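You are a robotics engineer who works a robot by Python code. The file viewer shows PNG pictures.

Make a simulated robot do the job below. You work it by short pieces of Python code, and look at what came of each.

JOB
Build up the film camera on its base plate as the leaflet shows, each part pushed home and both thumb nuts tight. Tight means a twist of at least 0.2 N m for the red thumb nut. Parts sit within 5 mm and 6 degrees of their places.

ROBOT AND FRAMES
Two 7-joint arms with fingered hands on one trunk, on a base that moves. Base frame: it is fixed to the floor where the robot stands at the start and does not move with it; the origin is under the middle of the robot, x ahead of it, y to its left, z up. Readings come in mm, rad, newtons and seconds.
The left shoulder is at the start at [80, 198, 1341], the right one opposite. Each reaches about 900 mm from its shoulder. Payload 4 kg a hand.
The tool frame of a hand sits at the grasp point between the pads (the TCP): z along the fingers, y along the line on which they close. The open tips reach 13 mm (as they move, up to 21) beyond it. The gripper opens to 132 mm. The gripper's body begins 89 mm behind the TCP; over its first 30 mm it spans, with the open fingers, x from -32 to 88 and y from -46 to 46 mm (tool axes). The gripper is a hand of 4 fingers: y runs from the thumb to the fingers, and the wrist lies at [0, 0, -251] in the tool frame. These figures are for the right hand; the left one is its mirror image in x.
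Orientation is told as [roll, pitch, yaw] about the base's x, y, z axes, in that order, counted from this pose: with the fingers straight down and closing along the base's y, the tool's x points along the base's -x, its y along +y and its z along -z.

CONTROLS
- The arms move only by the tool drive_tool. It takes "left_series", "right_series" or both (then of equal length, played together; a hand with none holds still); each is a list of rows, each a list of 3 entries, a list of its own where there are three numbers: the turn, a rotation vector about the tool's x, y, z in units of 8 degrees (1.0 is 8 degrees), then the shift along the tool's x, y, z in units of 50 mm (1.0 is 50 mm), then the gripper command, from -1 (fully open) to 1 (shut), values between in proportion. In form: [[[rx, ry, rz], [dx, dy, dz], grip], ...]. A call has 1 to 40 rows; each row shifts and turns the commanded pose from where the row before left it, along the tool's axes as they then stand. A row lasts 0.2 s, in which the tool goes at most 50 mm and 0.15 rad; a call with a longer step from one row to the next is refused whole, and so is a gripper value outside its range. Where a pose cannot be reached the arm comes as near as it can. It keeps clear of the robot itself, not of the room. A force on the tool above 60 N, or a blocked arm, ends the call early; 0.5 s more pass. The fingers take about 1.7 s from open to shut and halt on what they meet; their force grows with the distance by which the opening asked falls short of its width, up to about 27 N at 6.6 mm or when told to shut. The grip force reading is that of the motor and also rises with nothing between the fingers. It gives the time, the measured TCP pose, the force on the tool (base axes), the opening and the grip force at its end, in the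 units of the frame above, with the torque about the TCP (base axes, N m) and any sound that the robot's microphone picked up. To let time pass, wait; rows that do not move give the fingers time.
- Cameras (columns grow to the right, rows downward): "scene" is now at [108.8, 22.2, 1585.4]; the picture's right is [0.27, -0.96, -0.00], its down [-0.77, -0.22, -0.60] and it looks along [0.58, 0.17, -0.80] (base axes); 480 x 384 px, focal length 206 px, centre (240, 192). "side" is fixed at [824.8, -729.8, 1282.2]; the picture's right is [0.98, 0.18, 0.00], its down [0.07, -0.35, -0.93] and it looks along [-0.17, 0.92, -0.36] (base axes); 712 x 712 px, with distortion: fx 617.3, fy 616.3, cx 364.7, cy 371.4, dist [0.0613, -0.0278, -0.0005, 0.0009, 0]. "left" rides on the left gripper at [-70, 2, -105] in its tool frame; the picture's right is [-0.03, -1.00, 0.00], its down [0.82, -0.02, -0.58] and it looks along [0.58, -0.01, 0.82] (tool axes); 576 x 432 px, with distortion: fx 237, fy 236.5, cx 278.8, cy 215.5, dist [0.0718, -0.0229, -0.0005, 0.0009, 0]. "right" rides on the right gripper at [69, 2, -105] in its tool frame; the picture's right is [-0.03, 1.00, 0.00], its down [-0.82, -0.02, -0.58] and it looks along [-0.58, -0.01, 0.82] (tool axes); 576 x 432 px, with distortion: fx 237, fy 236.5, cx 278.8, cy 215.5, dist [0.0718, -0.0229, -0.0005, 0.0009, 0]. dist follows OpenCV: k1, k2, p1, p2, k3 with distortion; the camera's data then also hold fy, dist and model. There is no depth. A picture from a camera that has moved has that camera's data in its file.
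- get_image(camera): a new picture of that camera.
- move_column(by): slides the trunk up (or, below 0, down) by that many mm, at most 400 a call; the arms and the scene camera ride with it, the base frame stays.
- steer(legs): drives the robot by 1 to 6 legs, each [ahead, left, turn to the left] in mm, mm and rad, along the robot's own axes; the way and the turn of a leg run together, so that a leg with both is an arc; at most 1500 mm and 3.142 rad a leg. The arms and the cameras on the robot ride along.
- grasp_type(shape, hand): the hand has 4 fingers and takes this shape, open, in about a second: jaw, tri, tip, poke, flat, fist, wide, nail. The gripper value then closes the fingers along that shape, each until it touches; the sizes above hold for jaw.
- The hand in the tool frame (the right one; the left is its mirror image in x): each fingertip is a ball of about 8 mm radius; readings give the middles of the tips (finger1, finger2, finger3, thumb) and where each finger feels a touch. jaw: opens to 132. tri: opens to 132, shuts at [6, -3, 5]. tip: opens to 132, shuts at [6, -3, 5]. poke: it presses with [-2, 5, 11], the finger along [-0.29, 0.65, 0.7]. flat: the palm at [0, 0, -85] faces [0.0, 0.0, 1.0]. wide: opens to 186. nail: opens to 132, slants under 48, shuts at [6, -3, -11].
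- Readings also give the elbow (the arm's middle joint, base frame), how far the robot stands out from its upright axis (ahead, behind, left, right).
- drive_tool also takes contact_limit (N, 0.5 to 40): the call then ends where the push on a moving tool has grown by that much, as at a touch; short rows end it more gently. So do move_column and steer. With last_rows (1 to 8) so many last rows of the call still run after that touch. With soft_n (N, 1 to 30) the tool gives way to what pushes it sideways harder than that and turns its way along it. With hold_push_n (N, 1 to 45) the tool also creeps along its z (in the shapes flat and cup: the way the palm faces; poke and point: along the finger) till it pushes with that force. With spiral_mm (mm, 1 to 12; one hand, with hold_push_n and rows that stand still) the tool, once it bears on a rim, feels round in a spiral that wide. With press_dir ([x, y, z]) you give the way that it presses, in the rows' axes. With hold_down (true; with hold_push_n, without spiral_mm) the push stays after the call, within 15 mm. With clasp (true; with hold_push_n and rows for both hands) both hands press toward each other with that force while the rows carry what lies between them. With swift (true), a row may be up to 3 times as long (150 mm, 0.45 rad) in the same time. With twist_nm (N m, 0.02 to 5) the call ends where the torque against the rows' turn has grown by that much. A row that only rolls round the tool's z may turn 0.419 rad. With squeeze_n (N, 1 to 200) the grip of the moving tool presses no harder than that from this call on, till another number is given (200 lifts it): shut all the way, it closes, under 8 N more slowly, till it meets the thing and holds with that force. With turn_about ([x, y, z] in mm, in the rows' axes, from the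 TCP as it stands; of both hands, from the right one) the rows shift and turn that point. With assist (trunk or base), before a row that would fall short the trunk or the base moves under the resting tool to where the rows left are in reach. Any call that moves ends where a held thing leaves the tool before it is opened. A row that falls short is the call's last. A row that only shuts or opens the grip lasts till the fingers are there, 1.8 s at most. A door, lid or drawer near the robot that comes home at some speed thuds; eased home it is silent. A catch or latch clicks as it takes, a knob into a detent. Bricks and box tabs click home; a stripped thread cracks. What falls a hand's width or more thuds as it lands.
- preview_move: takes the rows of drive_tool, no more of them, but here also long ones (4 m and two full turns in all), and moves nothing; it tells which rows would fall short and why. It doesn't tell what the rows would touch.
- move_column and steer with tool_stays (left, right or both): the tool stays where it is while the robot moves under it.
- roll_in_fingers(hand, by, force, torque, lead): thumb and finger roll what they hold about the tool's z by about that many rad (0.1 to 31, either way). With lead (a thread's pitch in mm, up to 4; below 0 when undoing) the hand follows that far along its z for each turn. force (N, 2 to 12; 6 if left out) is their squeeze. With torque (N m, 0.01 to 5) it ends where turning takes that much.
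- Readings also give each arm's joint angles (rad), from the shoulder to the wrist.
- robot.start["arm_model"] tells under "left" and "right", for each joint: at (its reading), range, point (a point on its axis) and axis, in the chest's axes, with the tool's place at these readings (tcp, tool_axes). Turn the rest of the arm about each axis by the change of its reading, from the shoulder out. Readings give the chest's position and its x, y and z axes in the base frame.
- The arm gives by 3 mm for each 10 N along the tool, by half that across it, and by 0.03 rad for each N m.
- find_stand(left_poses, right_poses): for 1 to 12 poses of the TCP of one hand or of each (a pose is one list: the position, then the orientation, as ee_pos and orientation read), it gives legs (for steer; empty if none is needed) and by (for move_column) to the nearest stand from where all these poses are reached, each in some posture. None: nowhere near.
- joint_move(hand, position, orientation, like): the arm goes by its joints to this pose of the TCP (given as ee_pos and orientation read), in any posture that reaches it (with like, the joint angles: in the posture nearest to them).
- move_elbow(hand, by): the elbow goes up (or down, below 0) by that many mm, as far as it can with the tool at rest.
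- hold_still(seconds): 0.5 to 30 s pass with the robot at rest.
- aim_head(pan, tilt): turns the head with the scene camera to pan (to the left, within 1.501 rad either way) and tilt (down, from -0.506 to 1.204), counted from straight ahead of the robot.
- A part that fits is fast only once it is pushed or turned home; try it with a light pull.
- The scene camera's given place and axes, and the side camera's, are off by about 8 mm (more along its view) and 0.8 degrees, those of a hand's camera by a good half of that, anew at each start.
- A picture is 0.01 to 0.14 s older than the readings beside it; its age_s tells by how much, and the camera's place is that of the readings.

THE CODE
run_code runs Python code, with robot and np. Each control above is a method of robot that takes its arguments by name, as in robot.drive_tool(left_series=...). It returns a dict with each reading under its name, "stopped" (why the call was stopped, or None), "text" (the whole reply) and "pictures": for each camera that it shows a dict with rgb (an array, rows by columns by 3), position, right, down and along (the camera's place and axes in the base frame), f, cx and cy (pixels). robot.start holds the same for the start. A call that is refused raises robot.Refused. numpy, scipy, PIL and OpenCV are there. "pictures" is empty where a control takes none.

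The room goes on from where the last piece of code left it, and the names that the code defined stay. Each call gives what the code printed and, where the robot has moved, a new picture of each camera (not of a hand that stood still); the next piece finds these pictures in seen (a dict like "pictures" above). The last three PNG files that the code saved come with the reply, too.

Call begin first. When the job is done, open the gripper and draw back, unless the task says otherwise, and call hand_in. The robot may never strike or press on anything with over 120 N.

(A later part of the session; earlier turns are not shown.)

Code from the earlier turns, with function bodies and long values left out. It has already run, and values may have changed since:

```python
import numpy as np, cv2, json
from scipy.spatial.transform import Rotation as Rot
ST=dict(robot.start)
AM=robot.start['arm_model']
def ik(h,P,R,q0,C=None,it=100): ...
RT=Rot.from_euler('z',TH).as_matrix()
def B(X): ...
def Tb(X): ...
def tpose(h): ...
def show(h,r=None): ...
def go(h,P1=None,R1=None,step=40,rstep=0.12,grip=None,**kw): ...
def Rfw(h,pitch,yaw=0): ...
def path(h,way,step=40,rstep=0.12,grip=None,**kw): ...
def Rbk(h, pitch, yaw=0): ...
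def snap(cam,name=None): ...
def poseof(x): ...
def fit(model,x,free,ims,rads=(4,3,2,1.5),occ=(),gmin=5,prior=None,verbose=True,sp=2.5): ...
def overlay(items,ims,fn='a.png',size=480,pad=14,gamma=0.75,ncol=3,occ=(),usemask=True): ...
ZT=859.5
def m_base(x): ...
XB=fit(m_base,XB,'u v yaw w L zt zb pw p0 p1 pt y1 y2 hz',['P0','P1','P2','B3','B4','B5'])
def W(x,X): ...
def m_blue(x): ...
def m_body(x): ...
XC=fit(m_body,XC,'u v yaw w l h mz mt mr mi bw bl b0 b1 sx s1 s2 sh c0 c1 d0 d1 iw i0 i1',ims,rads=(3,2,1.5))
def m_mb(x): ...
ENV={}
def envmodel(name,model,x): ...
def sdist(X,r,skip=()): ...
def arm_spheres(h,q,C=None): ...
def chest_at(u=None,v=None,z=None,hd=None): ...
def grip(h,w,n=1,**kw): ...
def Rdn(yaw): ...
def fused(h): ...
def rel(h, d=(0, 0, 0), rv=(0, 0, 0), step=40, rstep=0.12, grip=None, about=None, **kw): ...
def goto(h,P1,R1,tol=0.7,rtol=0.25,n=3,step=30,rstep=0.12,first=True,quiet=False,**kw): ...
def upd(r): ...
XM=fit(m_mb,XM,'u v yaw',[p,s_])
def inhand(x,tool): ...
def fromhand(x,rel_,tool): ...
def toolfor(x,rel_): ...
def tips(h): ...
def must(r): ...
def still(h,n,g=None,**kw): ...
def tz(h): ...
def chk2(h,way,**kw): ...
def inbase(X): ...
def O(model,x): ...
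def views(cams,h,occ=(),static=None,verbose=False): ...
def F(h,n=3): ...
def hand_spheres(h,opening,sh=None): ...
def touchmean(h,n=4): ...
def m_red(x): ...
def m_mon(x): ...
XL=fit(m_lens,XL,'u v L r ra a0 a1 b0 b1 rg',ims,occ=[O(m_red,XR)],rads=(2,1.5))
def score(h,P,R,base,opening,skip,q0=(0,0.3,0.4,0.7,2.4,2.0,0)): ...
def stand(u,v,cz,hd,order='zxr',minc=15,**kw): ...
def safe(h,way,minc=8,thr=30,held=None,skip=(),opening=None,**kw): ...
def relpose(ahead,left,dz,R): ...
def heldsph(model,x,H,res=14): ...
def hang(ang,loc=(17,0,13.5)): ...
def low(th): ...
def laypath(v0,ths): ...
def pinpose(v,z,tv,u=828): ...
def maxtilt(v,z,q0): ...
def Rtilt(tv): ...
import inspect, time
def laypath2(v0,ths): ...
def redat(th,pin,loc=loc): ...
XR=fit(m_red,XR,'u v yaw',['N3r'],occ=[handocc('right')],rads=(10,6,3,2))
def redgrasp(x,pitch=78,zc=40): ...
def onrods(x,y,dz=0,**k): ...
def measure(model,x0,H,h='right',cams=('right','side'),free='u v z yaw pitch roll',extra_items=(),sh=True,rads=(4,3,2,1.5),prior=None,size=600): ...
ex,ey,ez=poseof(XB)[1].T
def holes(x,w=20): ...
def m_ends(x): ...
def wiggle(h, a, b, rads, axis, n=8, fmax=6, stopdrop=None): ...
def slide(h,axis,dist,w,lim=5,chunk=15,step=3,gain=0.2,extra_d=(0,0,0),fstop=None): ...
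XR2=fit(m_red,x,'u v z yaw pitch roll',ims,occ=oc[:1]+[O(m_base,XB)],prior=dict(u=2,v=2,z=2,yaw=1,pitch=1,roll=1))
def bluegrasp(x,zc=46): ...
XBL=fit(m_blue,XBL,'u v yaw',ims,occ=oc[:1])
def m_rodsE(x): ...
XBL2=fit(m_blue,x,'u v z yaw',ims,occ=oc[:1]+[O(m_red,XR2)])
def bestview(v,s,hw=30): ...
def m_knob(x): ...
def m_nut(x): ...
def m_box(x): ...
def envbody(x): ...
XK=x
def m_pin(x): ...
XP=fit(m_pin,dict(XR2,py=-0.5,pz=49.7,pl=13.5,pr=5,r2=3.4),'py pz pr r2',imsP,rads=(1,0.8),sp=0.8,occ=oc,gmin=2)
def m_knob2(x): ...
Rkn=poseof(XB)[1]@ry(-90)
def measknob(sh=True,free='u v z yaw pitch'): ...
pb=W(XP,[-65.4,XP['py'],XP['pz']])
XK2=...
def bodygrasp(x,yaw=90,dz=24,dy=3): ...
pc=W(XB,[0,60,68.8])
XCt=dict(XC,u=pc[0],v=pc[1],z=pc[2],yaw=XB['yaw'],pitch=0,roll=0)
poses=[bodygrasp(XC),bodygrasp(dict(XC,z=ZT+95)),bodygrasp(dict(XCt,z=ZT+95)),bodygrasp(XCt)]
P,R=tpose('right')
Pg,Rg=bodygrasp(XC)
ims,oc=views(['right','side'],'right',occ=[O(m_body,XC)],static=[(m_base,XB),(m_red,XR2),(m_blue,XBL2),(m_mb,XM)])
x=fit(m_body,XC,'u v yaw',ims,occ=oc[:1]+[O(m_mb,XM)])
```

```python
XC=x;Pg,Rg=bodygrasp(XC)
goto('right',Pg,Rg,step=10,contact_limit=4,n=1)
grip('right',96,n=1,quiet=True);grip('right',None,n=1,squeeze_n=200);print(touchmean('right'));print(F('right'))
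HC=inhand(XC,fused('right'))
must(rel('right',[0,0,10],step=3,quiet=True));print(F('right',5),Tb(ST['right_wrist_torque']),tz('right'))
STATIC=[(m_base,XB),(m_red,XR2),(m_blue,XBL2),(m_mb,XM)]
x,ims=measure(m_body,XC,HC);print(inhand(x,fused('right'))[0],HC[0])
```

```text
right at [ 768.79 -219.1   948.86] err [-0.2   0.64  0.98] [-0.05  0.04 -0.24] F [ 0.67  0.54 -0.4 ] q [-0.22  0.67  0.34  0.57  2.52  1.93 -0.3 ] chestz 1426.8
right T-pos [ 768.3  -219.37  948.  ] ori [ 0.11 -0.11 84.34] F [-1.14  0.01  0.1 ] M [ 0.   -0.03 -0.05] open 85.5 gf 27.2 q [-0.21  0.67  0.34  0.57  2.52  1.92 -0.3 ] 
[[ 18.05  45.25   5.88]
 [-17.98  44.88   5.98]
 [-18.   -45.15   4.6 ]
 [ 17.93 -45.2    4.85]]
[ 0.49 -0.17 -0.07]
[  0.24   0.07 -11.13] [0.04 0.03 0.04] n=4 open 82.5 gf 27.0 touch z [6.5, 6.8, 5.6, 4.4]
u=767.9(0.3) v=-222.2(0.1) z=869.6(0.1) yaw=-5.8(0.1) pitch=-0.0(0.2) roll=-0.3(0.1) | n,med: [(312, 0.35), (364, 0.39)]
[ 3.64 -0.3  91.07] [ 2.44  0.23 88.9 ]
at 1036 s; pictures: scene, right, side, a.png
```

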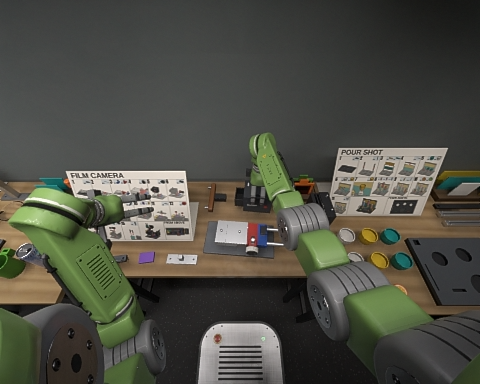

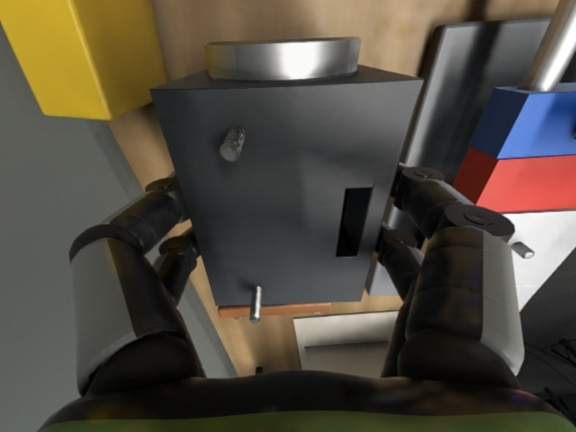

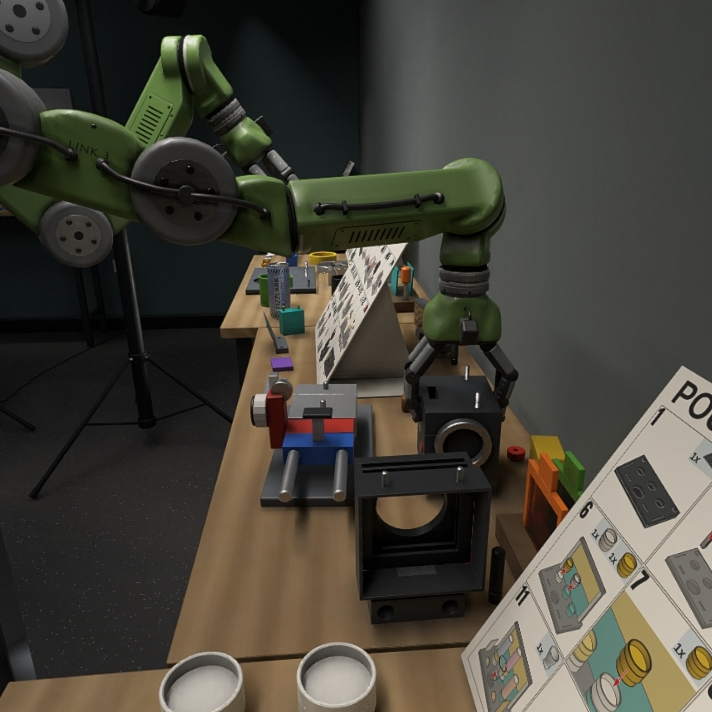

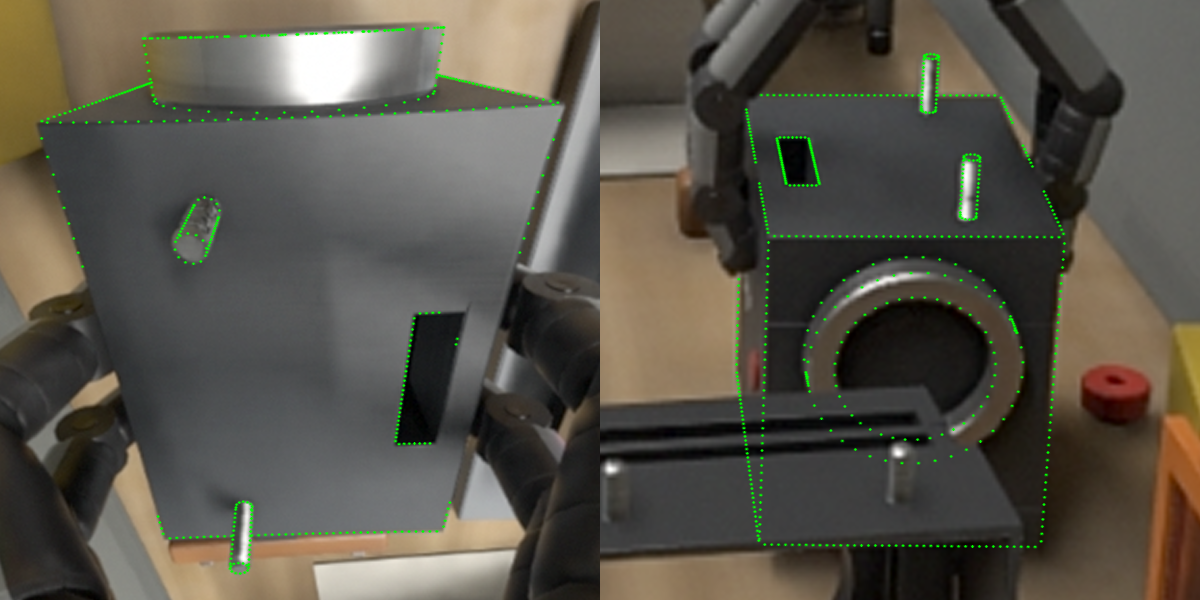

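```python
def inh(model,x0,H,h='right',free='u v z yaw pitch roll',name=None):
    p=snap(h,name);xg=fromhand(x0,H,p['tool']);x=fit(model,xg,free,[p],verbose=False,rads=(3,2,1.5),prior=dict(u=3,v=3,z=3,yaw=2,pitch=2,roll=2));return inhand(x,p['tool'])
def pH(H): print('in hand',H[0],np.degrees(Rot.from_matrix(H[1]).as_rotvec()))
H1=inh(m_body,XC,HC);pH(H1);upd(robot.hold_still(seconds=4));H2=inh(m_body,XC,H1);pH(H2)
HC=H2;hs=heldsph(m_body,XC,HC);ENV.pop('body',None)
w0=toolfor(dict(XC,z=ZT+92),HC);w1=toolfor(dict(XCt,z=ZT+92,u=XCt['u']+90,v=XCt['v']-5),HC);w2=toolfor(dict(XCt,z=ZT+88),HC)
chk2('right',[w0,w1,w2],held=hs,thr=30)
```

```text
in hand [ 3.01  0.42 89.61] [ 127.04 -127.15    0.07]
in hand [ 2.99  0.59 89.6 ] [ 126.95 -127.12    0.25]
check right IKfail [] near {'table': (25, 0, 'held'), 'battery': (27, 0, 'held'), 'base': (8, 2, 'held'), 'red': (7, 2, 'held'), 'rods': (26, 2, 'held'), 'knob': (22, 2, 'held')} q_end [-0.54 -0.04  1.07  0.94  2.09  2.58 -0.42]
at 1040 s; pictures: scene, side
```

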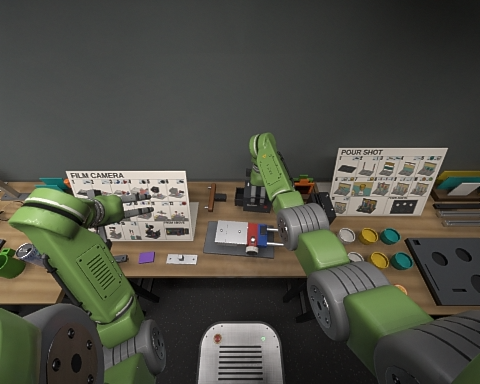

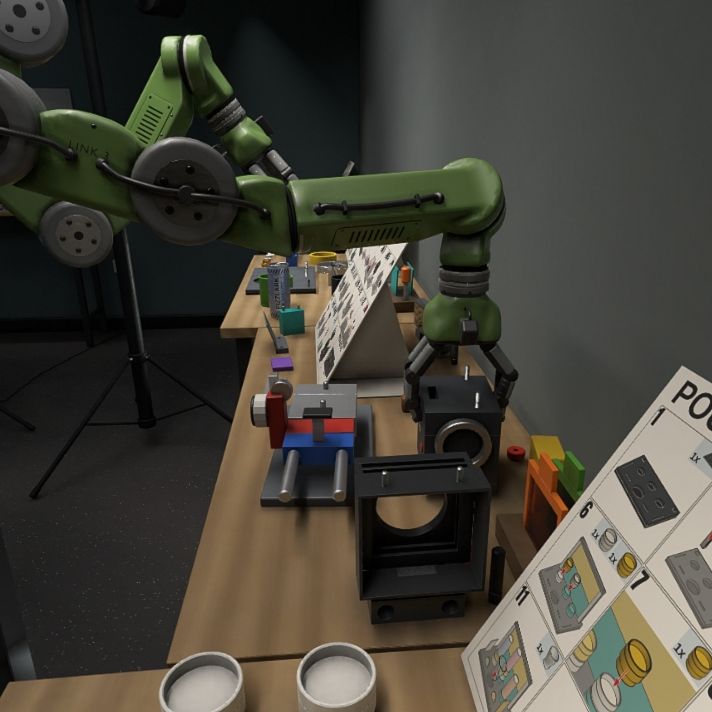

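```python
for w_ in(w0,w1,w2):
    must(path('right',[w_],step=9,quiet=True));pH(inh(m_body,XC,HC))
still('right',2,quiet=True)
x,ims=measure(m_body,XC,HC,extra_items=[(m_base,XB)]);print(inbase(poseof(x)[0]),F('right'));show('left')
```

```text
in hand [ 3.05  0.39 89.77] [ 127.02 -127.19   -0.01]
in hand [ 2.92  0.07 89.92] [ 127.32 -127.21   -0.15]
in hand [ 2.99  1.06 90.14] [ 126.93 -126.97    0.53]
u=601.2(0.2) v=-112.7(0.1) z=945.1(0.1) yaw=-4.6(0.1) pitch=-0.2(0.1) roll=0.0(0.1) | n,med: [(299, 0.38), (488, 0.34)]
[ 0.96 59.58 85.59] [ -0.13   0.12 -11.33]
left T-pos [ 552.93  186.93 1176.2 ] ori [   0.06   35.07 -165.13] F [ 0.11 -0.34  0.4 ] M [ 0.   -0.03 -0.02] open 131.7 gf 0.2 q [ 0.45 -0.53  0.99  2.08  2.25  2.53  0.45]
at 1050 s; pictures: scene, right, side, a.png
```

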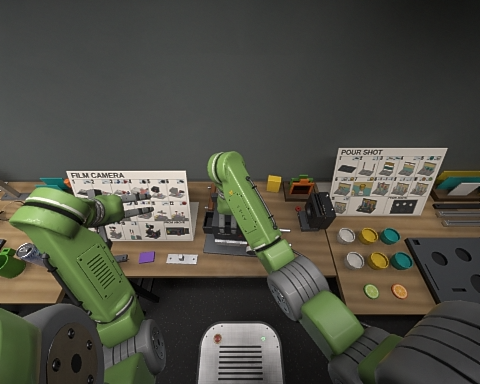

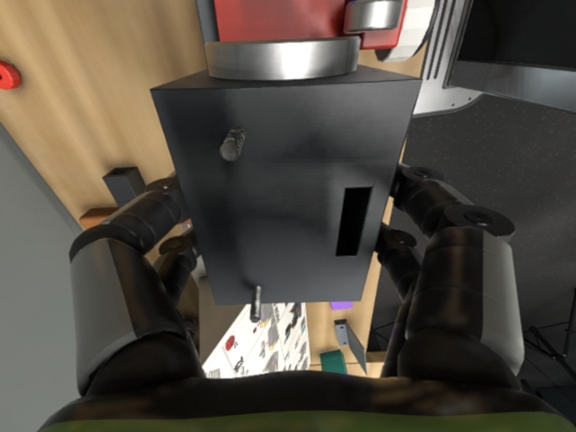

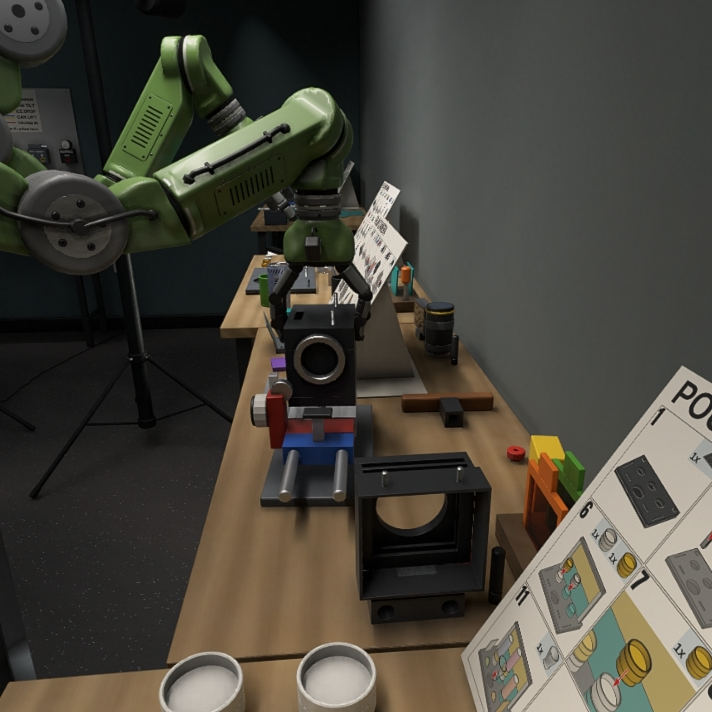

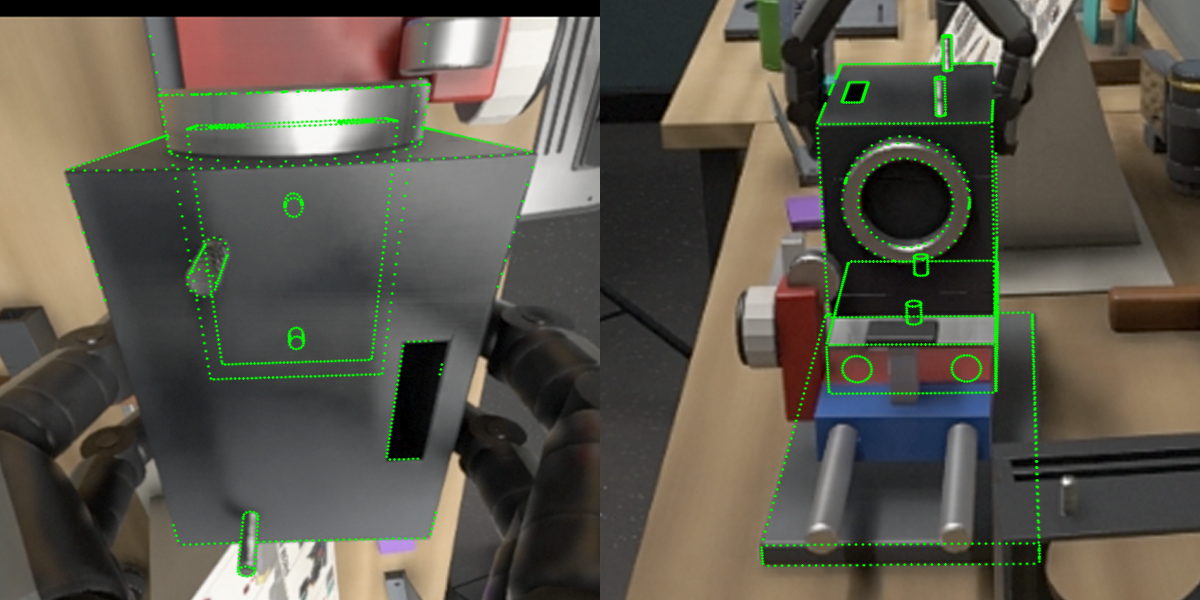

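```python
def centre(model,x0,H,tgt,dz,h='right',gain=1.0,cams=('right','side'),**kw):
    x,ims=measure(model,x0,H,h=h,sh=False,cams=cams,**kw);e=np.array(tgt)-inbase(poseof(x)[0]);return x,e
rel('right',-ex*1.0+ey*0.4-ez*3,step=1.5,quiet=True);still('right',2,quiet=True)
x,ims=measure(m_body,XC,HC,sh=False);print(inbase(poseof(x)[0]))
for i in range(7):
    e=np.array([0,60,0])-inbase(poseof(x)[0]);c=(ex*e[0]*(abs(e[0])>0.4)+ey*e[1]*(abs(e[1])>0.4))*0.6*(i<2)
    rel('right',-ez*2+c,step=1,quiet=True);f=F('right');x,ims=measure(m_body,XC,HC,sh=False);print(inbase(poseof(x)[0]),f,Tb(ST['right_wrist_torque']))
    if f[2]>-8: break
```

```text
u=600.7(0.2) v=-110.8(0.1) z=942.4(0.1) yaw=-4.6(0.1) pitch=0.0(0.1) roll=0.2(0.1) | n,med: [(300, 0.43), (485, 0.42)]
[ 0.25 61.37 82.87]
u=600.9(0.2) v=-113.4(0.1) z=940.1(0.1) yaw=-4.5(0.1) pitch=-0.3(0.1) roll=0.1(0.1) | n,med: [(238, 0.34), (473, 0.31)]
[ 0.68 58.87 80.63] [-0.08  0.77 -9.21] [0.04 0.01 0.01]
u=600.3(0.2) v=-111.8(0.1) z=938.5(0.1) yaw=-4.5(0.1) pitch=-0.1(0.1) roll=0.4(0.1) | n,med: [(294, 0.53), (472, 0.45)]
[-0.02 60.35 78.99] [  0.11   0.1  -11.43] [ 0.03 -0.02  0.01]
u=600.7(0.2) v=-111.7(0.1) z=936.0(0.1) yaw=-4.5(0.1) pitch=-0.4(0.1) roll=0.1(0.1) | n,med: [(297, 0.46), (465, 0.5)]
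[ 0.34 60.55 76.49] [  0.03  -0.03 -11.18] [ 0.01  0.01 -0.03]
u=600.9(0.2) v=-112.0(0.1) z=933.6(0.1) yaw=-4.3(0.1) pitch=0.1(0.1) roll=0.1(0.1) | n,med: [(238, 0.29), (473, 0.39)]
[ 0.56 60.25 74.09] [ -2.21   0.6  -10.6 ] [0.04 0.24 0.02]
u=600.5(0.2) v=-111.4(0.2) z=931.7(0.2) yaw=-4.3(0.1) pitch=-0.2(0.1) roll=0.5(0.1) | n,med: [(290, 0.56), (475, 0.59)]
[ 0.1  60.76 72.25] [ -1.3    0.68 -10.66] [ 0.07  0.13 -0.03]
u=600.4(0.3) v=-110.7(0.2) z=930.7(0.1) yaw=-4.4(0.1) pitch=0.0(0.1) roll=1.0(0.1) | n,med: [(259, 0.64), (452, 0.61)]
[-0.   61.46 71.23] [ -1.37   0.46 -10.58] [0.06 0.09 0.04]
u=600.4(0.2) v=-111.5(0.1) z=929.1(0.1) yaw=-4.4(0.1) pitch=0.4(0.1) roll=0.0(0.1) | n,med: [(296, 0.46), (463, 0.45)]
[ 0.01 60.69 69.62] [-0.26  1.84 -6.83] [-0.05  0.2   0.08]
at 1063 s; pictures: scene, right, side
```

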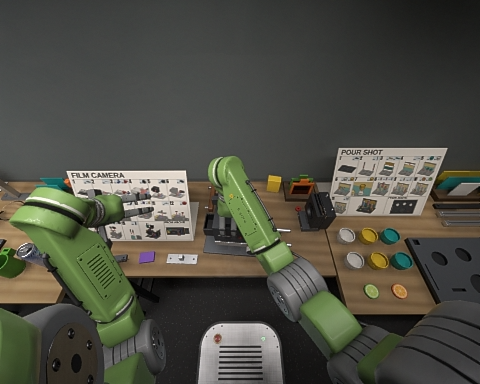

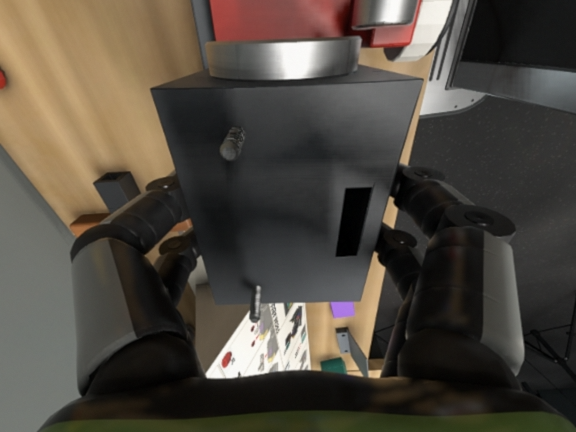

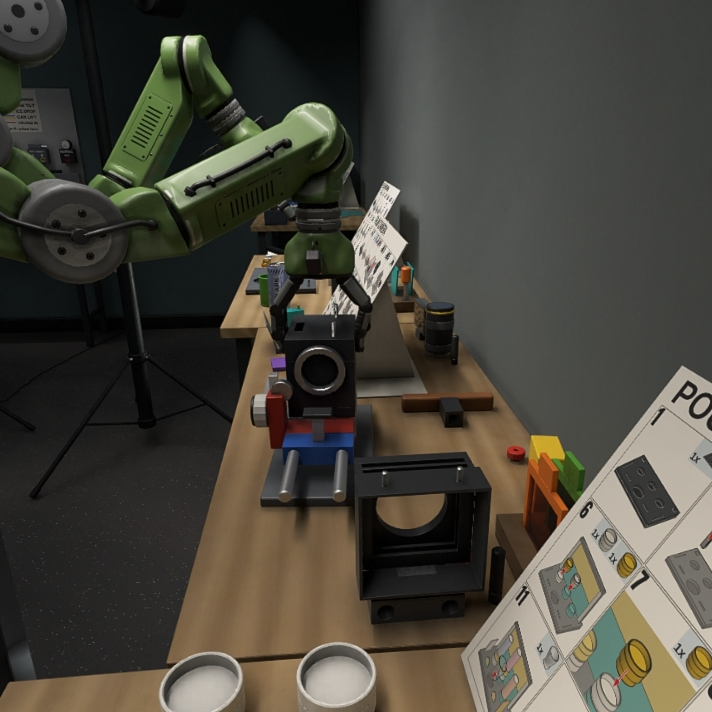

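```python
for i in range(10):
    rel('right',-ez*1.5,step=1,quiet=True);f=F('right');print(inbase(tpose('right')[0]),f,Tb(ST['right_wrist_torque']))
    if f[2]>9: break
x,ims=measure(m_body,XC,HC,extra_items=[(m_base,XB)]);print(inbase(poseof(x)[0]))
```

```text
[ -0.07  63.41 161.2 ] [ 0.91  3.1  -3.11] [-0.06  0.22  0.05]
[ -0.05  63.51 161.  ] [ 1.79  1.   -1.52] [-0.03  0.21 -0.01]
[  0.34  62.92 161.  ] [ 0.65 -0.14  1.89] [0.01 0.26 0.02]
[  0.1   62.76 161.  ] [2.17 0.12 4.36] [-0.    0.29 -0.08]
[  0.3   62.72 160.8 ] [0.03 1.23 8.3 ] [-0.05  0.26 -0.09]
  >> heard: snap
[  0.02  62.88 160.9 ] [-1.34  1.02 12.14] [-0.11  0.32 -0.08]
u=600.2(0.2) v=-111.1(0.1) z=929.4(0.1) yaw=-4.4(0.1) pitch=0.4(0.1) roll=0.2(0.1) | n,med: [(294, 0.5), (466, 0.5)]
[-0.2  61.03 69.9 ]
at 1071 s; pictures: scene, side, a.png
```

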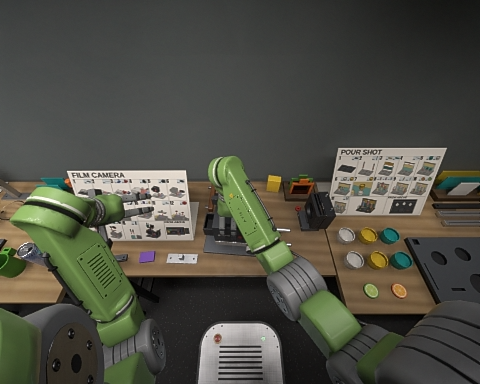

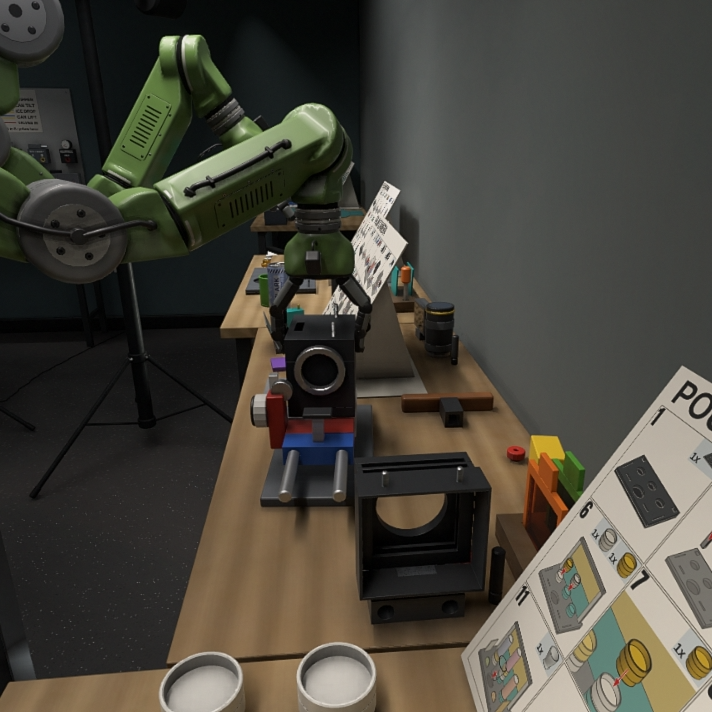

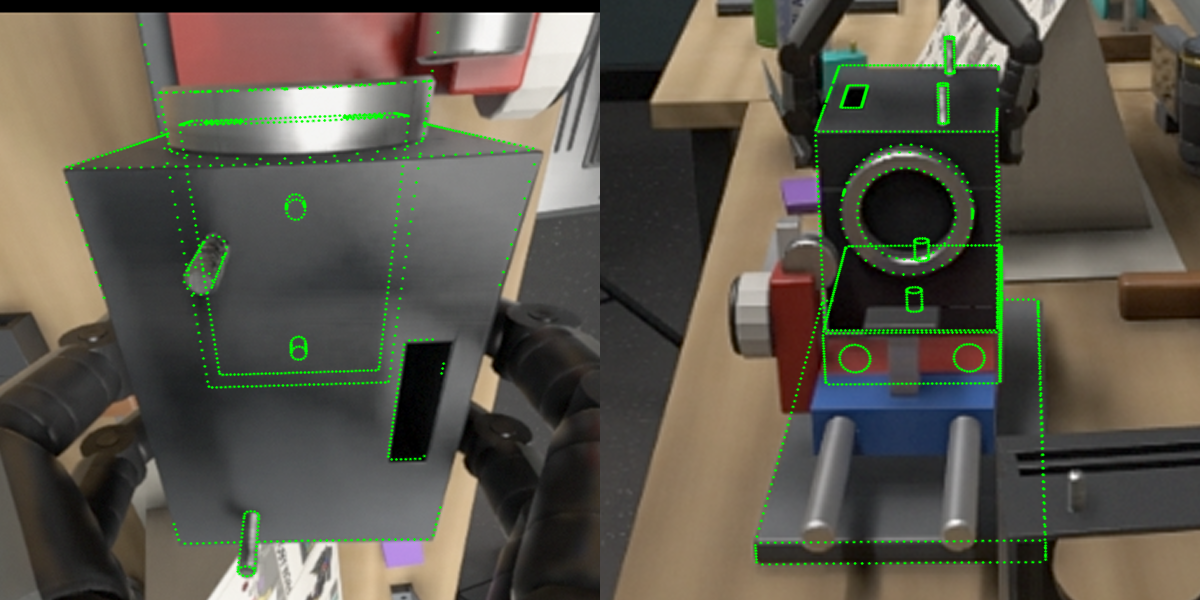

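```python
rel('right',ez*8,step=2,quiet=True);print(F('right'))
for i in range(8):
    rel('right',ez*1.5,step=1,quiet=True);f=F('right');print(inbase(tpose('right')[0]),f)
    if f[2]<-13.5: break
x,ims=measure(m_body,XC,HC,sh=False);print(inbase(poseof(x)[0]))
rel('right',-ez*4,step=2,quiet=True)
grip('right',92,n=2,quiet=True);grip('right',108,n=2,quiet=True);must(rel('right',[0,0,55],step=12,quiet=True,contact_limit=5))
ims,oc=views(['right','side'],'right',occ=[O(m_body,x)])
XC2=fit(m_body,x,'u v z yaw pitch roll',ims,occ=oc[:1]+[O(m_red,XR2),O(m_blue,XBL2)]);print(inbase(poseof(XC2)[0]));envbody(XC2)
```

```text
[ 1.47  3.36 -4.35]
[ -0.09  62.8  161.5 ] [ 1.86  4.27 -6.24]
[ -0.64  63.12 161.2 ] [ 2.69  4.25 -8.42]
[ -0.64  63.12 161.3 ] [  2.88   2.68 -12.45]
[ -0.64  63.12 161.4 ] [  3.32   2.66 -14.15]
u=600.6(0.2) v=-111.8(0.1) z=928.5(0.2) yaw=-4.3(0.1) pitch=0.2(0.1) roll=-0.2(0.1) | n,med: [(224, 0.33), (463, 0.29)]
[ 0.28 60.38 68.97]
u=600.7(0.3) v=-111.0(0.2) z=929.3(0.2) yaw=-4.5(0.1) pitch=0.2(0.2) roll=0.2(0.1) | n,med: [(393, 0.54), (489, 0.48)]
[ 0.34 61.22 69.78]
at 1083 s; pictures: scene, right, side
```

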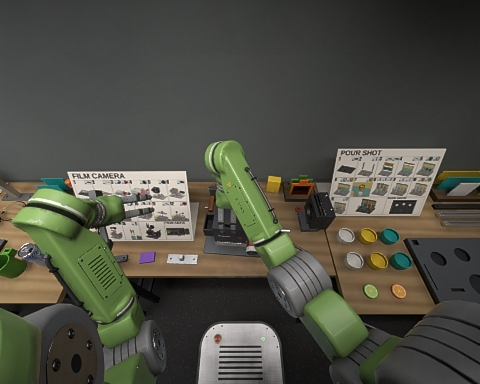

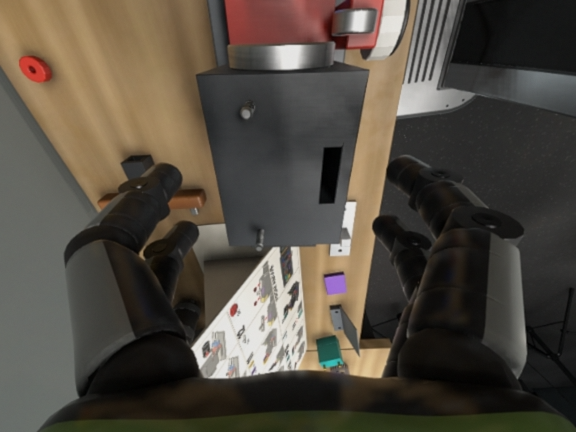

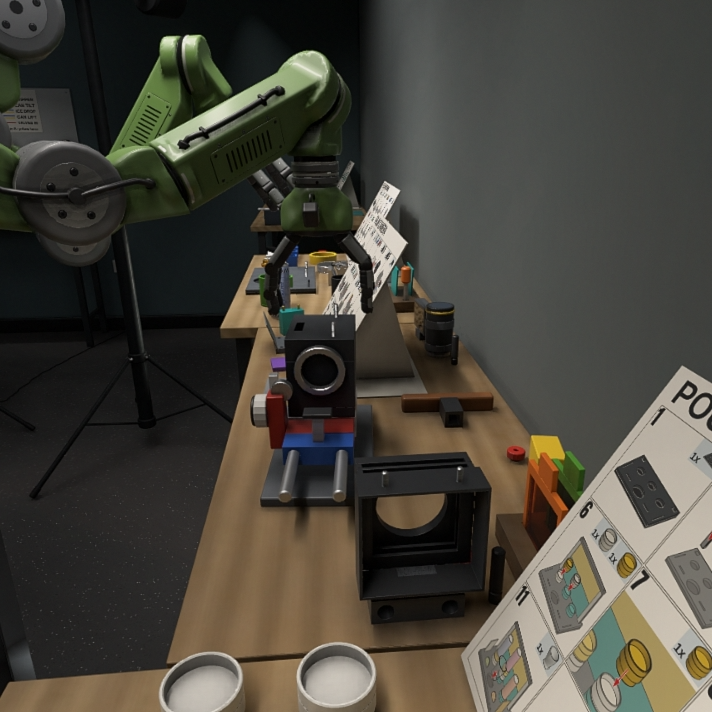

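```python
STATIC=[(m_base,XB),(m_red,XR2),(m_blue,XBL2),(m_mb,XM),(m_body,XC2)]
P,R=tpose('right');must(rel('right',[0,0,20],quiet=True))
stand(50,-190,1427,0,'x')
grip('right',2,n=1,quiet=True);tips('right')
Rp=Rdn(90+XB['yaw'])
Pp=W(XB,[0,-76.5-8-18-8,58+5])
P,R=tpose('right')
way=[(np.array([540,-260,1110.]),Rp),(Pp+[0,0,90],Rp),(Pp+[0,0,25],Rp)]
safe('right',way,step=30,quiet=True);chk2('right',[(Pp,Rp),(Pp+ey*8,Rp)])
goto('right',Pp+[0,0,20],Rp,n=1,step=5)
r=go('right',Pp,Rp,step=2,contact_limit=3);print(F('right'))
```

```text
base check {('right', 'body'): 23}
stand (array([  47.93, -194.63,    0.  ]), np.float64(0.11459155902616475)) 1433.1
tips [[18.0, 5.8, 4.5], [-18.7, 5.6, 5.8], [-18.1, -3.0, 4.9], [19.6, -3.9, 3.8]] touch None
check right IKfail [] near {'blue': (14, 2, 'finger'), 'rods': (17, 2, 'finger')} q_end [-0.23  0.05  0.85  0.83  2.4   2.14 -0.43]
check right IKfail [] near {'rods': (1, 0, 'finger'), 'blue': (-1, 1, 'finger')} q_end [-0.25  0.07  0.81  0.77  2.46  2.03 -0.35]
right at [ 586.38 -282.26  942.01] err [0.3  0.13 0.49] [-0.21 -0.07  0.23] F [-0.18 -0.26  0.4 ] q [-0.23  0.04  0.87  0.79  2.43  2.1  -0.4 ] chestz 1432.0
right T-pos [ 588.21 -281.95  923.6 ] ori [-0.17 -0.29 85.66] F [ 0.07 -0.85  0.3 ] M [0.   0.01 0.03] open 0.0 gf 27.0 q [-0.23  0.06  0.82  0.79  2.47  2.03 -0.37] 
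[ 0.05 -0.1   0.08]
at 1099 s; pictures: scene, right, left, side
```

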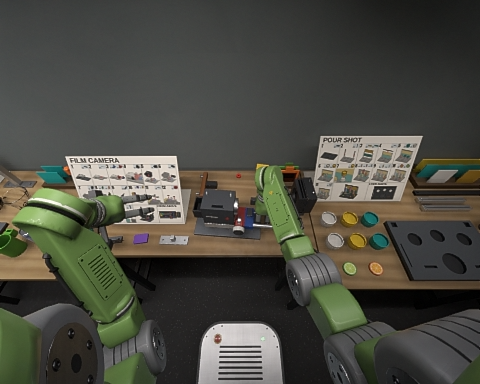

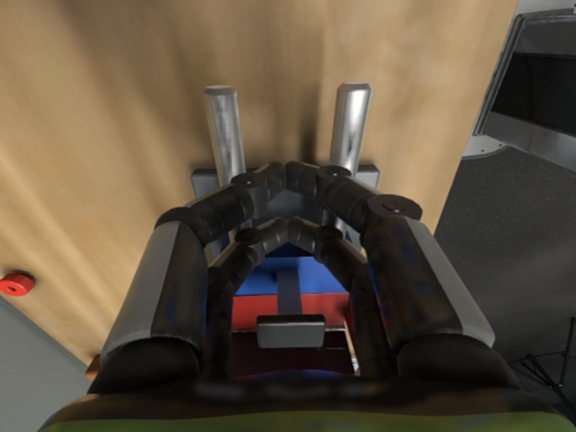

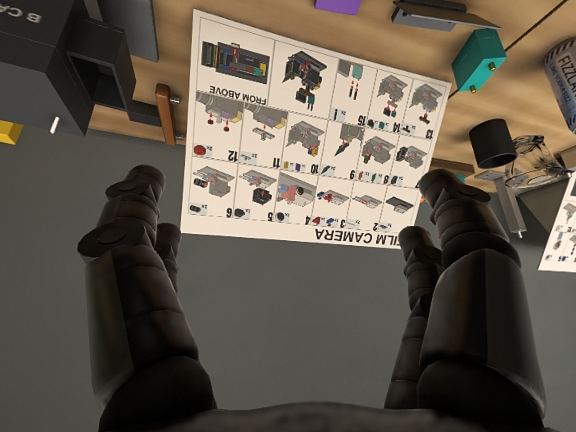

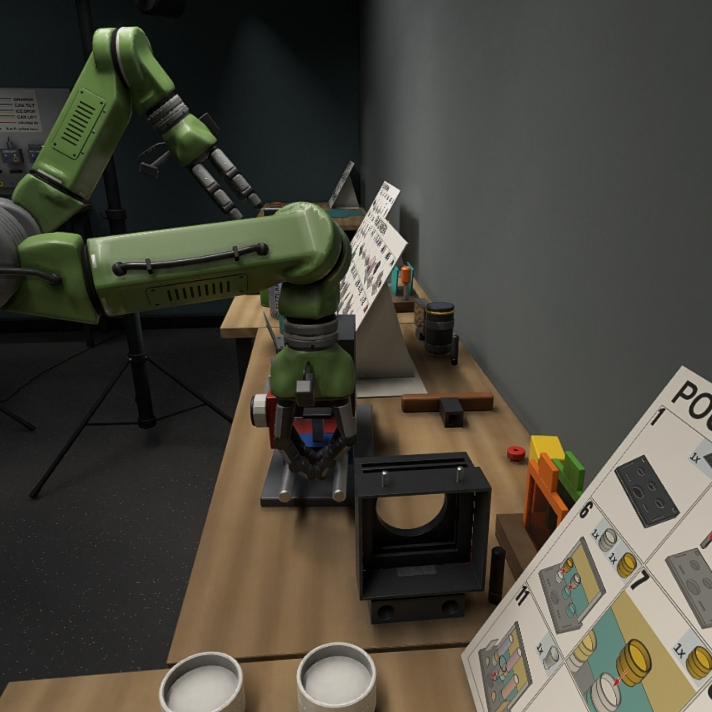

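```python
rel('right',ey*6-ex*1-ez*1.5,step=2,quiet=True)
for i in range(14):
    rel('right',ey*1.5,step=1,quiet=True);f=F('right');print(inbase(tpose('right')[0]),f@poseof(XB)[1],np.array(ST['right_fingertips'])[:,0])
    if -f@ey>19: break
print(ST.get('right_touch'))
rel('right',-ey*12,step=3,quiet=True);must(rel('right',ez*70,step=10,quiet=True,contact_limit=4));grip('right',60,n=2,quiet=True)
ims,oc=views(['right','side'],'right',static=[(m_base,XB),(m_body,XC2),(m_mb,XM)],occ=[O(m_red,XR2),O(m_blue,XBL2)])
XBL2=fit(m_blue,XBL2,'u v z yaw',ims,occ=oc[:2]+[O(m_body,XC2)]);print(holes(XBL2,17.8))
XR2=fit(m_red,XR2,'u v z yaw',ims,occ=oc[:1]+[O(m_blue,XBL2),O(m_body,XC2),O(m_knob,XK2)]);print(holes(XR2))
overlay([(m_blue,XBL2),(m_red,XR2)],ims,size=600,occ=oc[:1])
```

```text
[   0.59 -103.58   61.4 ] [-0.29 -0.05 -0.04] [ 18.  -18.7 -18.1  19.6]
[   1.24 -102.39   62.  ] [ 0.08 -1.61 -0.14] [ 18.  -18.7 -18.1  19.6]
[   0.53 -101.84   61.9 ] [ 0.44 -3.17  0.  ] [ 18.  -18.7 -18.1  19.6]
[   0.49 -101.52   61.9 ] [ 0.09 -5.   -0.13] [ 18.  -18.7 -18.1  19.6]
[   0.22 -100.35   61.8 ] [ 0.12 -7.62  1.94] [ 18.  -18.7 -18.1  19.6]
[   0.04 -100.21   62.1 ] [  0.3  -10.17   1.78] [ 18.  -18.7 -18.1  19.6]
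[   0.08 -100.01   61.9 ] [  0.12 -13.2    3.12] [ 18.  -18.7 -18.1  19.6]
[  0.1  -99.92  61.8 ] [ -0.05 -15.     3.64] [ 18.  -18.7 -18.1  19.6]
[  0.04 -99.7   62.4 ] [ -0.55 -19.36   3.83] [ 18.  -18.7 -18.1  19.6]
[None, [-23.7, 23.0, -5.3], [-24.1, -19.7, -4.9], None]
u=590.9(0.1) v=-229.5(0.3) z=897.9(0.3) yaw=-4.6(0.3) | n,med: [(223, 0.31), (275, 0.42)]
[[ 30.02 -39.68  51.04]
 [-29.98 -39.68  51.19]]
u=593.7(0.2) v=-191.1(0.6) z=901.1(0.5) yaw=-4.4(0.4) | n,med: [(102, 0.52), (147, 0.33)]
[[ 29.51   0.7   55.17]
 [-30.48   0.55  54.48]]
at 1119 s; pictures: scene, right, side, a.png
```

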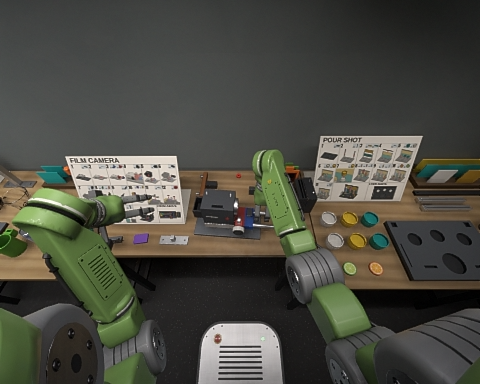

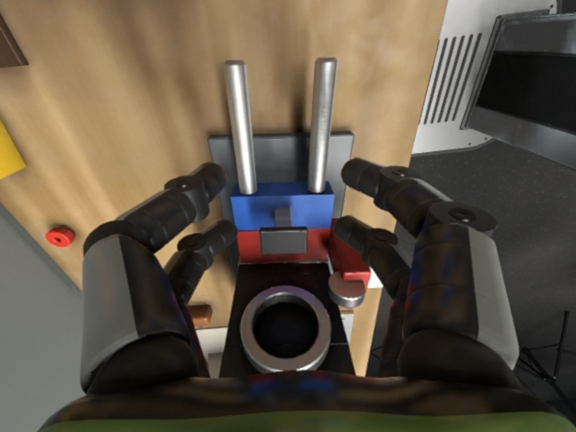

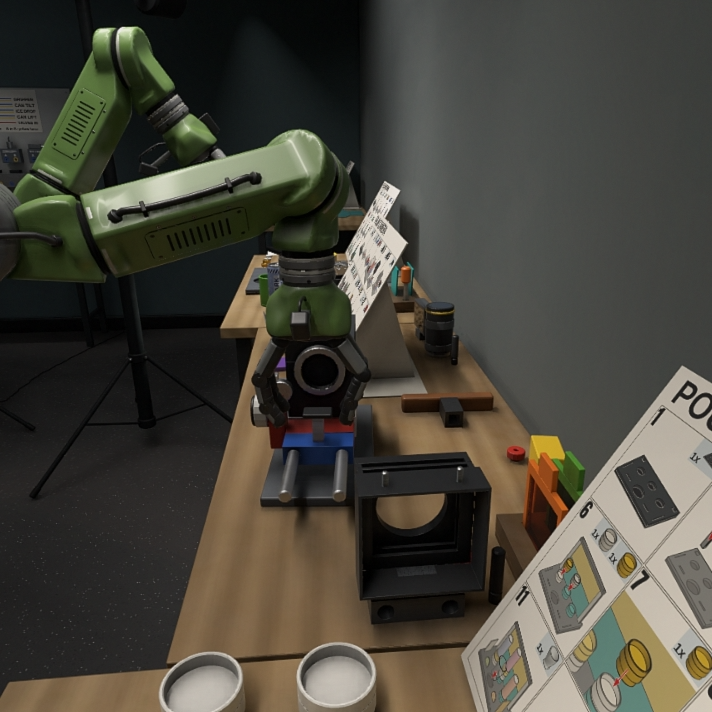

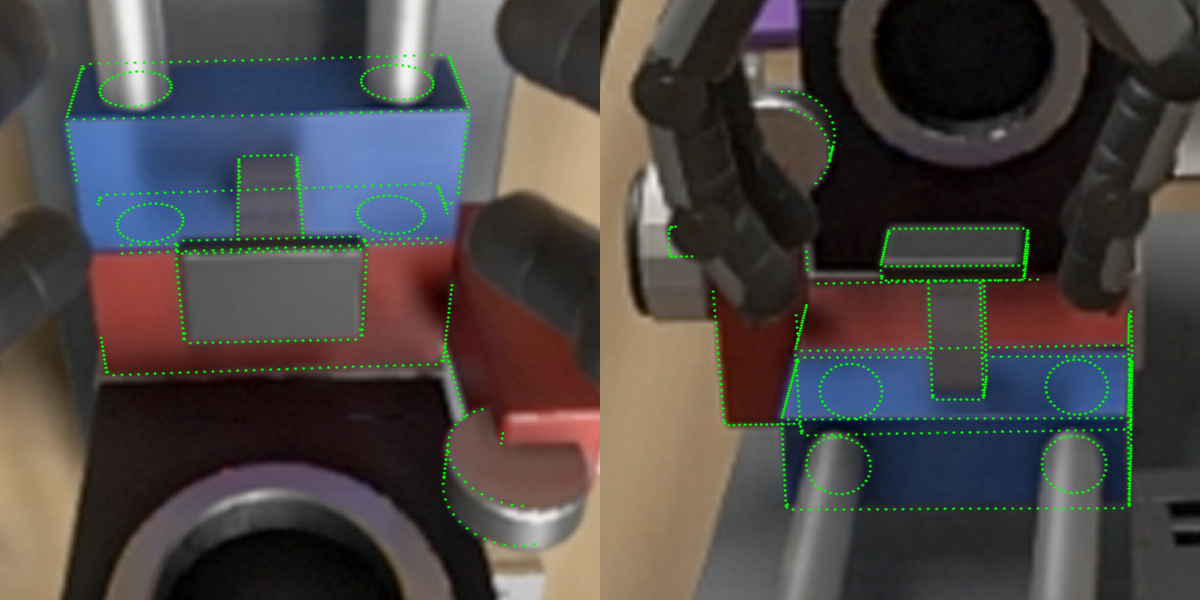

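```python
XBL2=onrods(XBL,-58,-0.6);XR2=onrods(XR,-20,-0.3);envmodel('blue',m_blue,XBL2);envmodel('red',m_red,XR2)
STATIC=[(m_base,XB),(m_red,XR2),(m_blue,XBL2),(m_mb,XM),(m_body,XC2)]
for n in('tableL','legL','legR','tableR','leafletR','leaflet','leafletrib','canL','cupL','apron'): print(n,[(e[0].round(),e[2].round(),e[3].round()) for e in ENV[n]][:4])
print({k:v for k,v in ST.items() if 'stand' in k or 'out' in k})
def margin(h,q):
    rg=np.array(AM[h]['range']);return float(np.minimum(q-rg[:,0],rg[:,1]-q).min())
def search(h,poses,bases,opening,skip,seeds=((0,0.6,0.3,0.6,2.5,1.9,0),),top=8,key='leaflet'):
    out=[]
    for base in bases:
        C=chest_at(*base)
        for q0 in seeds:
            q=np.array(q0,float);ok=True;D={};m=9;Q=[]
            for P,R in poses:
                q,ep,er=ik(h,B(P),RT@R,q,C,it=60)
                if ep>1 or er>0.01: ok=False;break
                HS=hand_spheres(h,opening);A=arm_spheres(h,q,C);X=np.vstack([HS[:,:3]@R.T+P,A[:,:3]]);r=np.r_[HS[:,3],A[:,3]]
                for k,v in sdist(X,r,skip).items(): D[k]=min(D.get(k,999),round(v[0]))
                m=min(m,margin(h,q));Q.append(q.round(2))
            if ok: out.append((min(D[key],30)+40*min(m,0.3),base,{k:v for k,v in D.items() if v<40},round(m,2),Q))
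    out.sort(key=lambda o:-o[0])
    for o in out[:top]: print(o[1],o[2],o[3],*o[4][:1],o[4][-1])
    return out
import itertools
Rl=Rdn(0);Pl=np.array([XL['u'],XL['v'],ZT+104-18+5])
t0=time.time()
o=search('right',[(Pl,Rl),(Pl+[0,0,110],Rl)],[(u,v,z,hd) for u in(130,170,210,240) for v,hd in((400,0),(250,15),(150,30)) for z in(1400,1450,1500)],62,('lens',));print(time.time()-t0)
```

```text
tableL [(array([0., 0., 0.]), array([340., 496., 820.]), array([ 908., 1500.,  860.]))]
legL [(array([0., 0., 0.]), array([470., 415.,   0.]), array([908., 490., 830.]))]
legR [(array([0., 0., 0.]), array([ 470., -500.,    0.]), array([ 908., -430.,  830.]))]
tableR [(array([0., 0., 0.]), array([  340., -1500.,   820.]), array([ 908., -509.,  860.]))]
leafletR [(array([703.,   0., 860.]), array([   0., -930.,    0.]), array([   5., -526.,  305.]))]
leaflet [(array([585.,   0., 860.]), array([ 0., 47.,  0.]), array([  4., 468., 307.]))]
leafletrib [(array([0., 0., 0.]), array([640., 128., 860.]), array([771., 134., 894.])), (array([0., 0., 0.]), array([640., 128., 860.]), array([762., 134., 930.])), (array([0., 0., 0.]), array([640., 128., 860.]), array([753., 134., 964.])), (array([0., 0., 0.]), array([640., 128., 860.]), array([ 744.,  134., 1000.]))]
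canL [(array([0., 0., 0.]), array([470., 560., 860.]), array([600., 760., 990.]))]
cupL [(array([0., 0., 0.]), array([660., 560., 860.]), array([740., 660., 950.]))]
apron [(array([0., 0., 0.]), array([ 480., -506.,  770.]), array([908., 493., 830.]))]
{'stands out': [608.0, 275.0, 420.0, 280.0], "left joints allow a turn about the tool's z of": [0.698, -2.793], 'left hand out of reach, approached as far as the arm can': 'row 1 (row 1: joint 5 at its end (1 is at the shoulder); short by 36.0 mm and 0.017 rad)', "right joints allow a turn about the tool's z of": [3.665, -2.618], 'right hand out of reach, approached as far as the arm can': "row 1 (row 1: the arm would meet the robot's body; short by 229.0 mm and 0.0 rad)"}
(130, 150, 1400, 30) {'wall': 13, 'ant2': 23, 'mon': 21, 'leaflet': 24} 0.34 [0.1  0.9  0.11 0.57 2.52 1.92 1.37] [0.1  0.84 0.38 0.63 2.27 2.34 1.12]
(170, 400, 1400, 0) {'wall': 13, 'ant2': 23, 'mon': 21, 'leaflet': 24} 0.34 [-0.1   0.88  0.14  0.55  2.52  1.92  1.05] [-0.1   0.82  0.42  0.6   2.28  2.33  0.81]
(170, 250, 1400, 15) {'wall': 13, 'ant2': 23, 'mon': 21, 'leaflet': 24} 0.4 [-0.06  0.71  0.26  0.7   2.45  2.05  1.2 ] [-0.06  0.68  0.53  0.7   2.19  2.46  0.94]
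(170, 150, 1450, 30) {'wall': 13, 'ant2': 23, 'mon': 21, 'leaflet': 24} 0.34 [0.07 0.68 0.18 0.71 2.53 1.91 1.41] [0.07 0.6  0.46 0.8  2.26 2.36 1.14]
(210, 400, 1450, 0) {'wall': 13, 'ant2': 23, 'mon': 21, 'leaflet': 24} 0.34 [-0.11  0.64  0.23  0.71  2.52  1.93  1.06] [-0.11  0.56  0.51  0.78  2.26  2.36  0.8 ]
(210, 250, 1450, 15) {'wall': 13, 'ant2': 23, 'mon': 21, 'leaflet': 24} 0.39 [-0.09  0.52  0.3   0.82  2.47  2.01  1.25] [-0.09  0.46  0.58  0.87  2.19  2.45  0.97]
(210, 150, 1450, 30) {'wall': 13, 'ant2': 23, 'mon': 21, 'leaflet': 24} 0.36 [0.04 0.46 0.33 0.88 2.45 2.06 1.36] [0.04 0.4  0.61 0.91 2.16 2.5  1.07]
(210, 150, 1500, 30) {'wall': 13, 'ant2': 23, 'mon': 21, 'leaflet': 24} 0.3 [0.04 0.53 0.19 0.8  2.56 1.84 1.47] [0.04 0.42 0.47 0.94 2.3  2.31 1.21]
1.0581631660461426
at 1119 s; pictures: none, as the robot has not moved
```

```python
def park(h,step=40,via=None):
    s=1 if h=='left' else -1
    Pp,Rp=relpose(423,332*s,-245,Rfw(h,35,15*s));safe(h,(via or [])+[(Pp,Rp)],step=step,quiet=True)
P,R=tpose('right');park('right',via=[(P+[-20,-60,110],Rfw('right',15,40))])
stand(190,150,1440,28,'zxr')
Pl=np.array([XL['u'],XL['v'],ZT+104-18+5]);Rl=Rdn(0);show('right')
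way=[(np.array([790,-40,1180.]),Rfw('right',20,0)),(np.array([820,-20,1075.]),Rl),(np.array([825,120,1065.]),Rl),(Pl+[-5,0,75],Rl)]
f,w,qs=chk2('right',way,opening=66,thr=40);print(np.array(qs))
```

```text
check right IKfail [] near {} q_end [ 0.45 -0.64  1.16  1.98  2.32  2.43  0.52]
base check {}
  >> right hand out of reach, approached as far as the arm can: row 1
stand (array([187.32, 144.75,   0.  ]), np.float64(27.44467838676643)) 1432.5
right T-pos [ 719.49   47.99 1185.3 ] ori [  0.11 -35.07  12.55] F [0.03 0.1  0.6 ] M [ 0.    0.   -0.05] open 60.1 gf 0.0 q [ 0.46 -0.63  1.15  1.98  2.34  2.42  0.52] 
check right IKfail [] near {'leaflet': (6, 3, 'cam'), 'wall': (18, 3, 'cam')} q_end [0.   0.51 0.52 0.81 2.28 2.33 1.19]
[[ 0.62 -0.32  1.42  1.24  2.09  2.65  0.35]
 [ 0.54  0.05  1.14  0.8   2.05  2.64  0.41]
 [ 0.25  0.15  0.98  0.86  2.06  2.62  0.71]
 [ 0.    0.51  0.52  0.81  2.28  2.33  1.19]]
at 1128 s; pictures: scene, right, left, side
```

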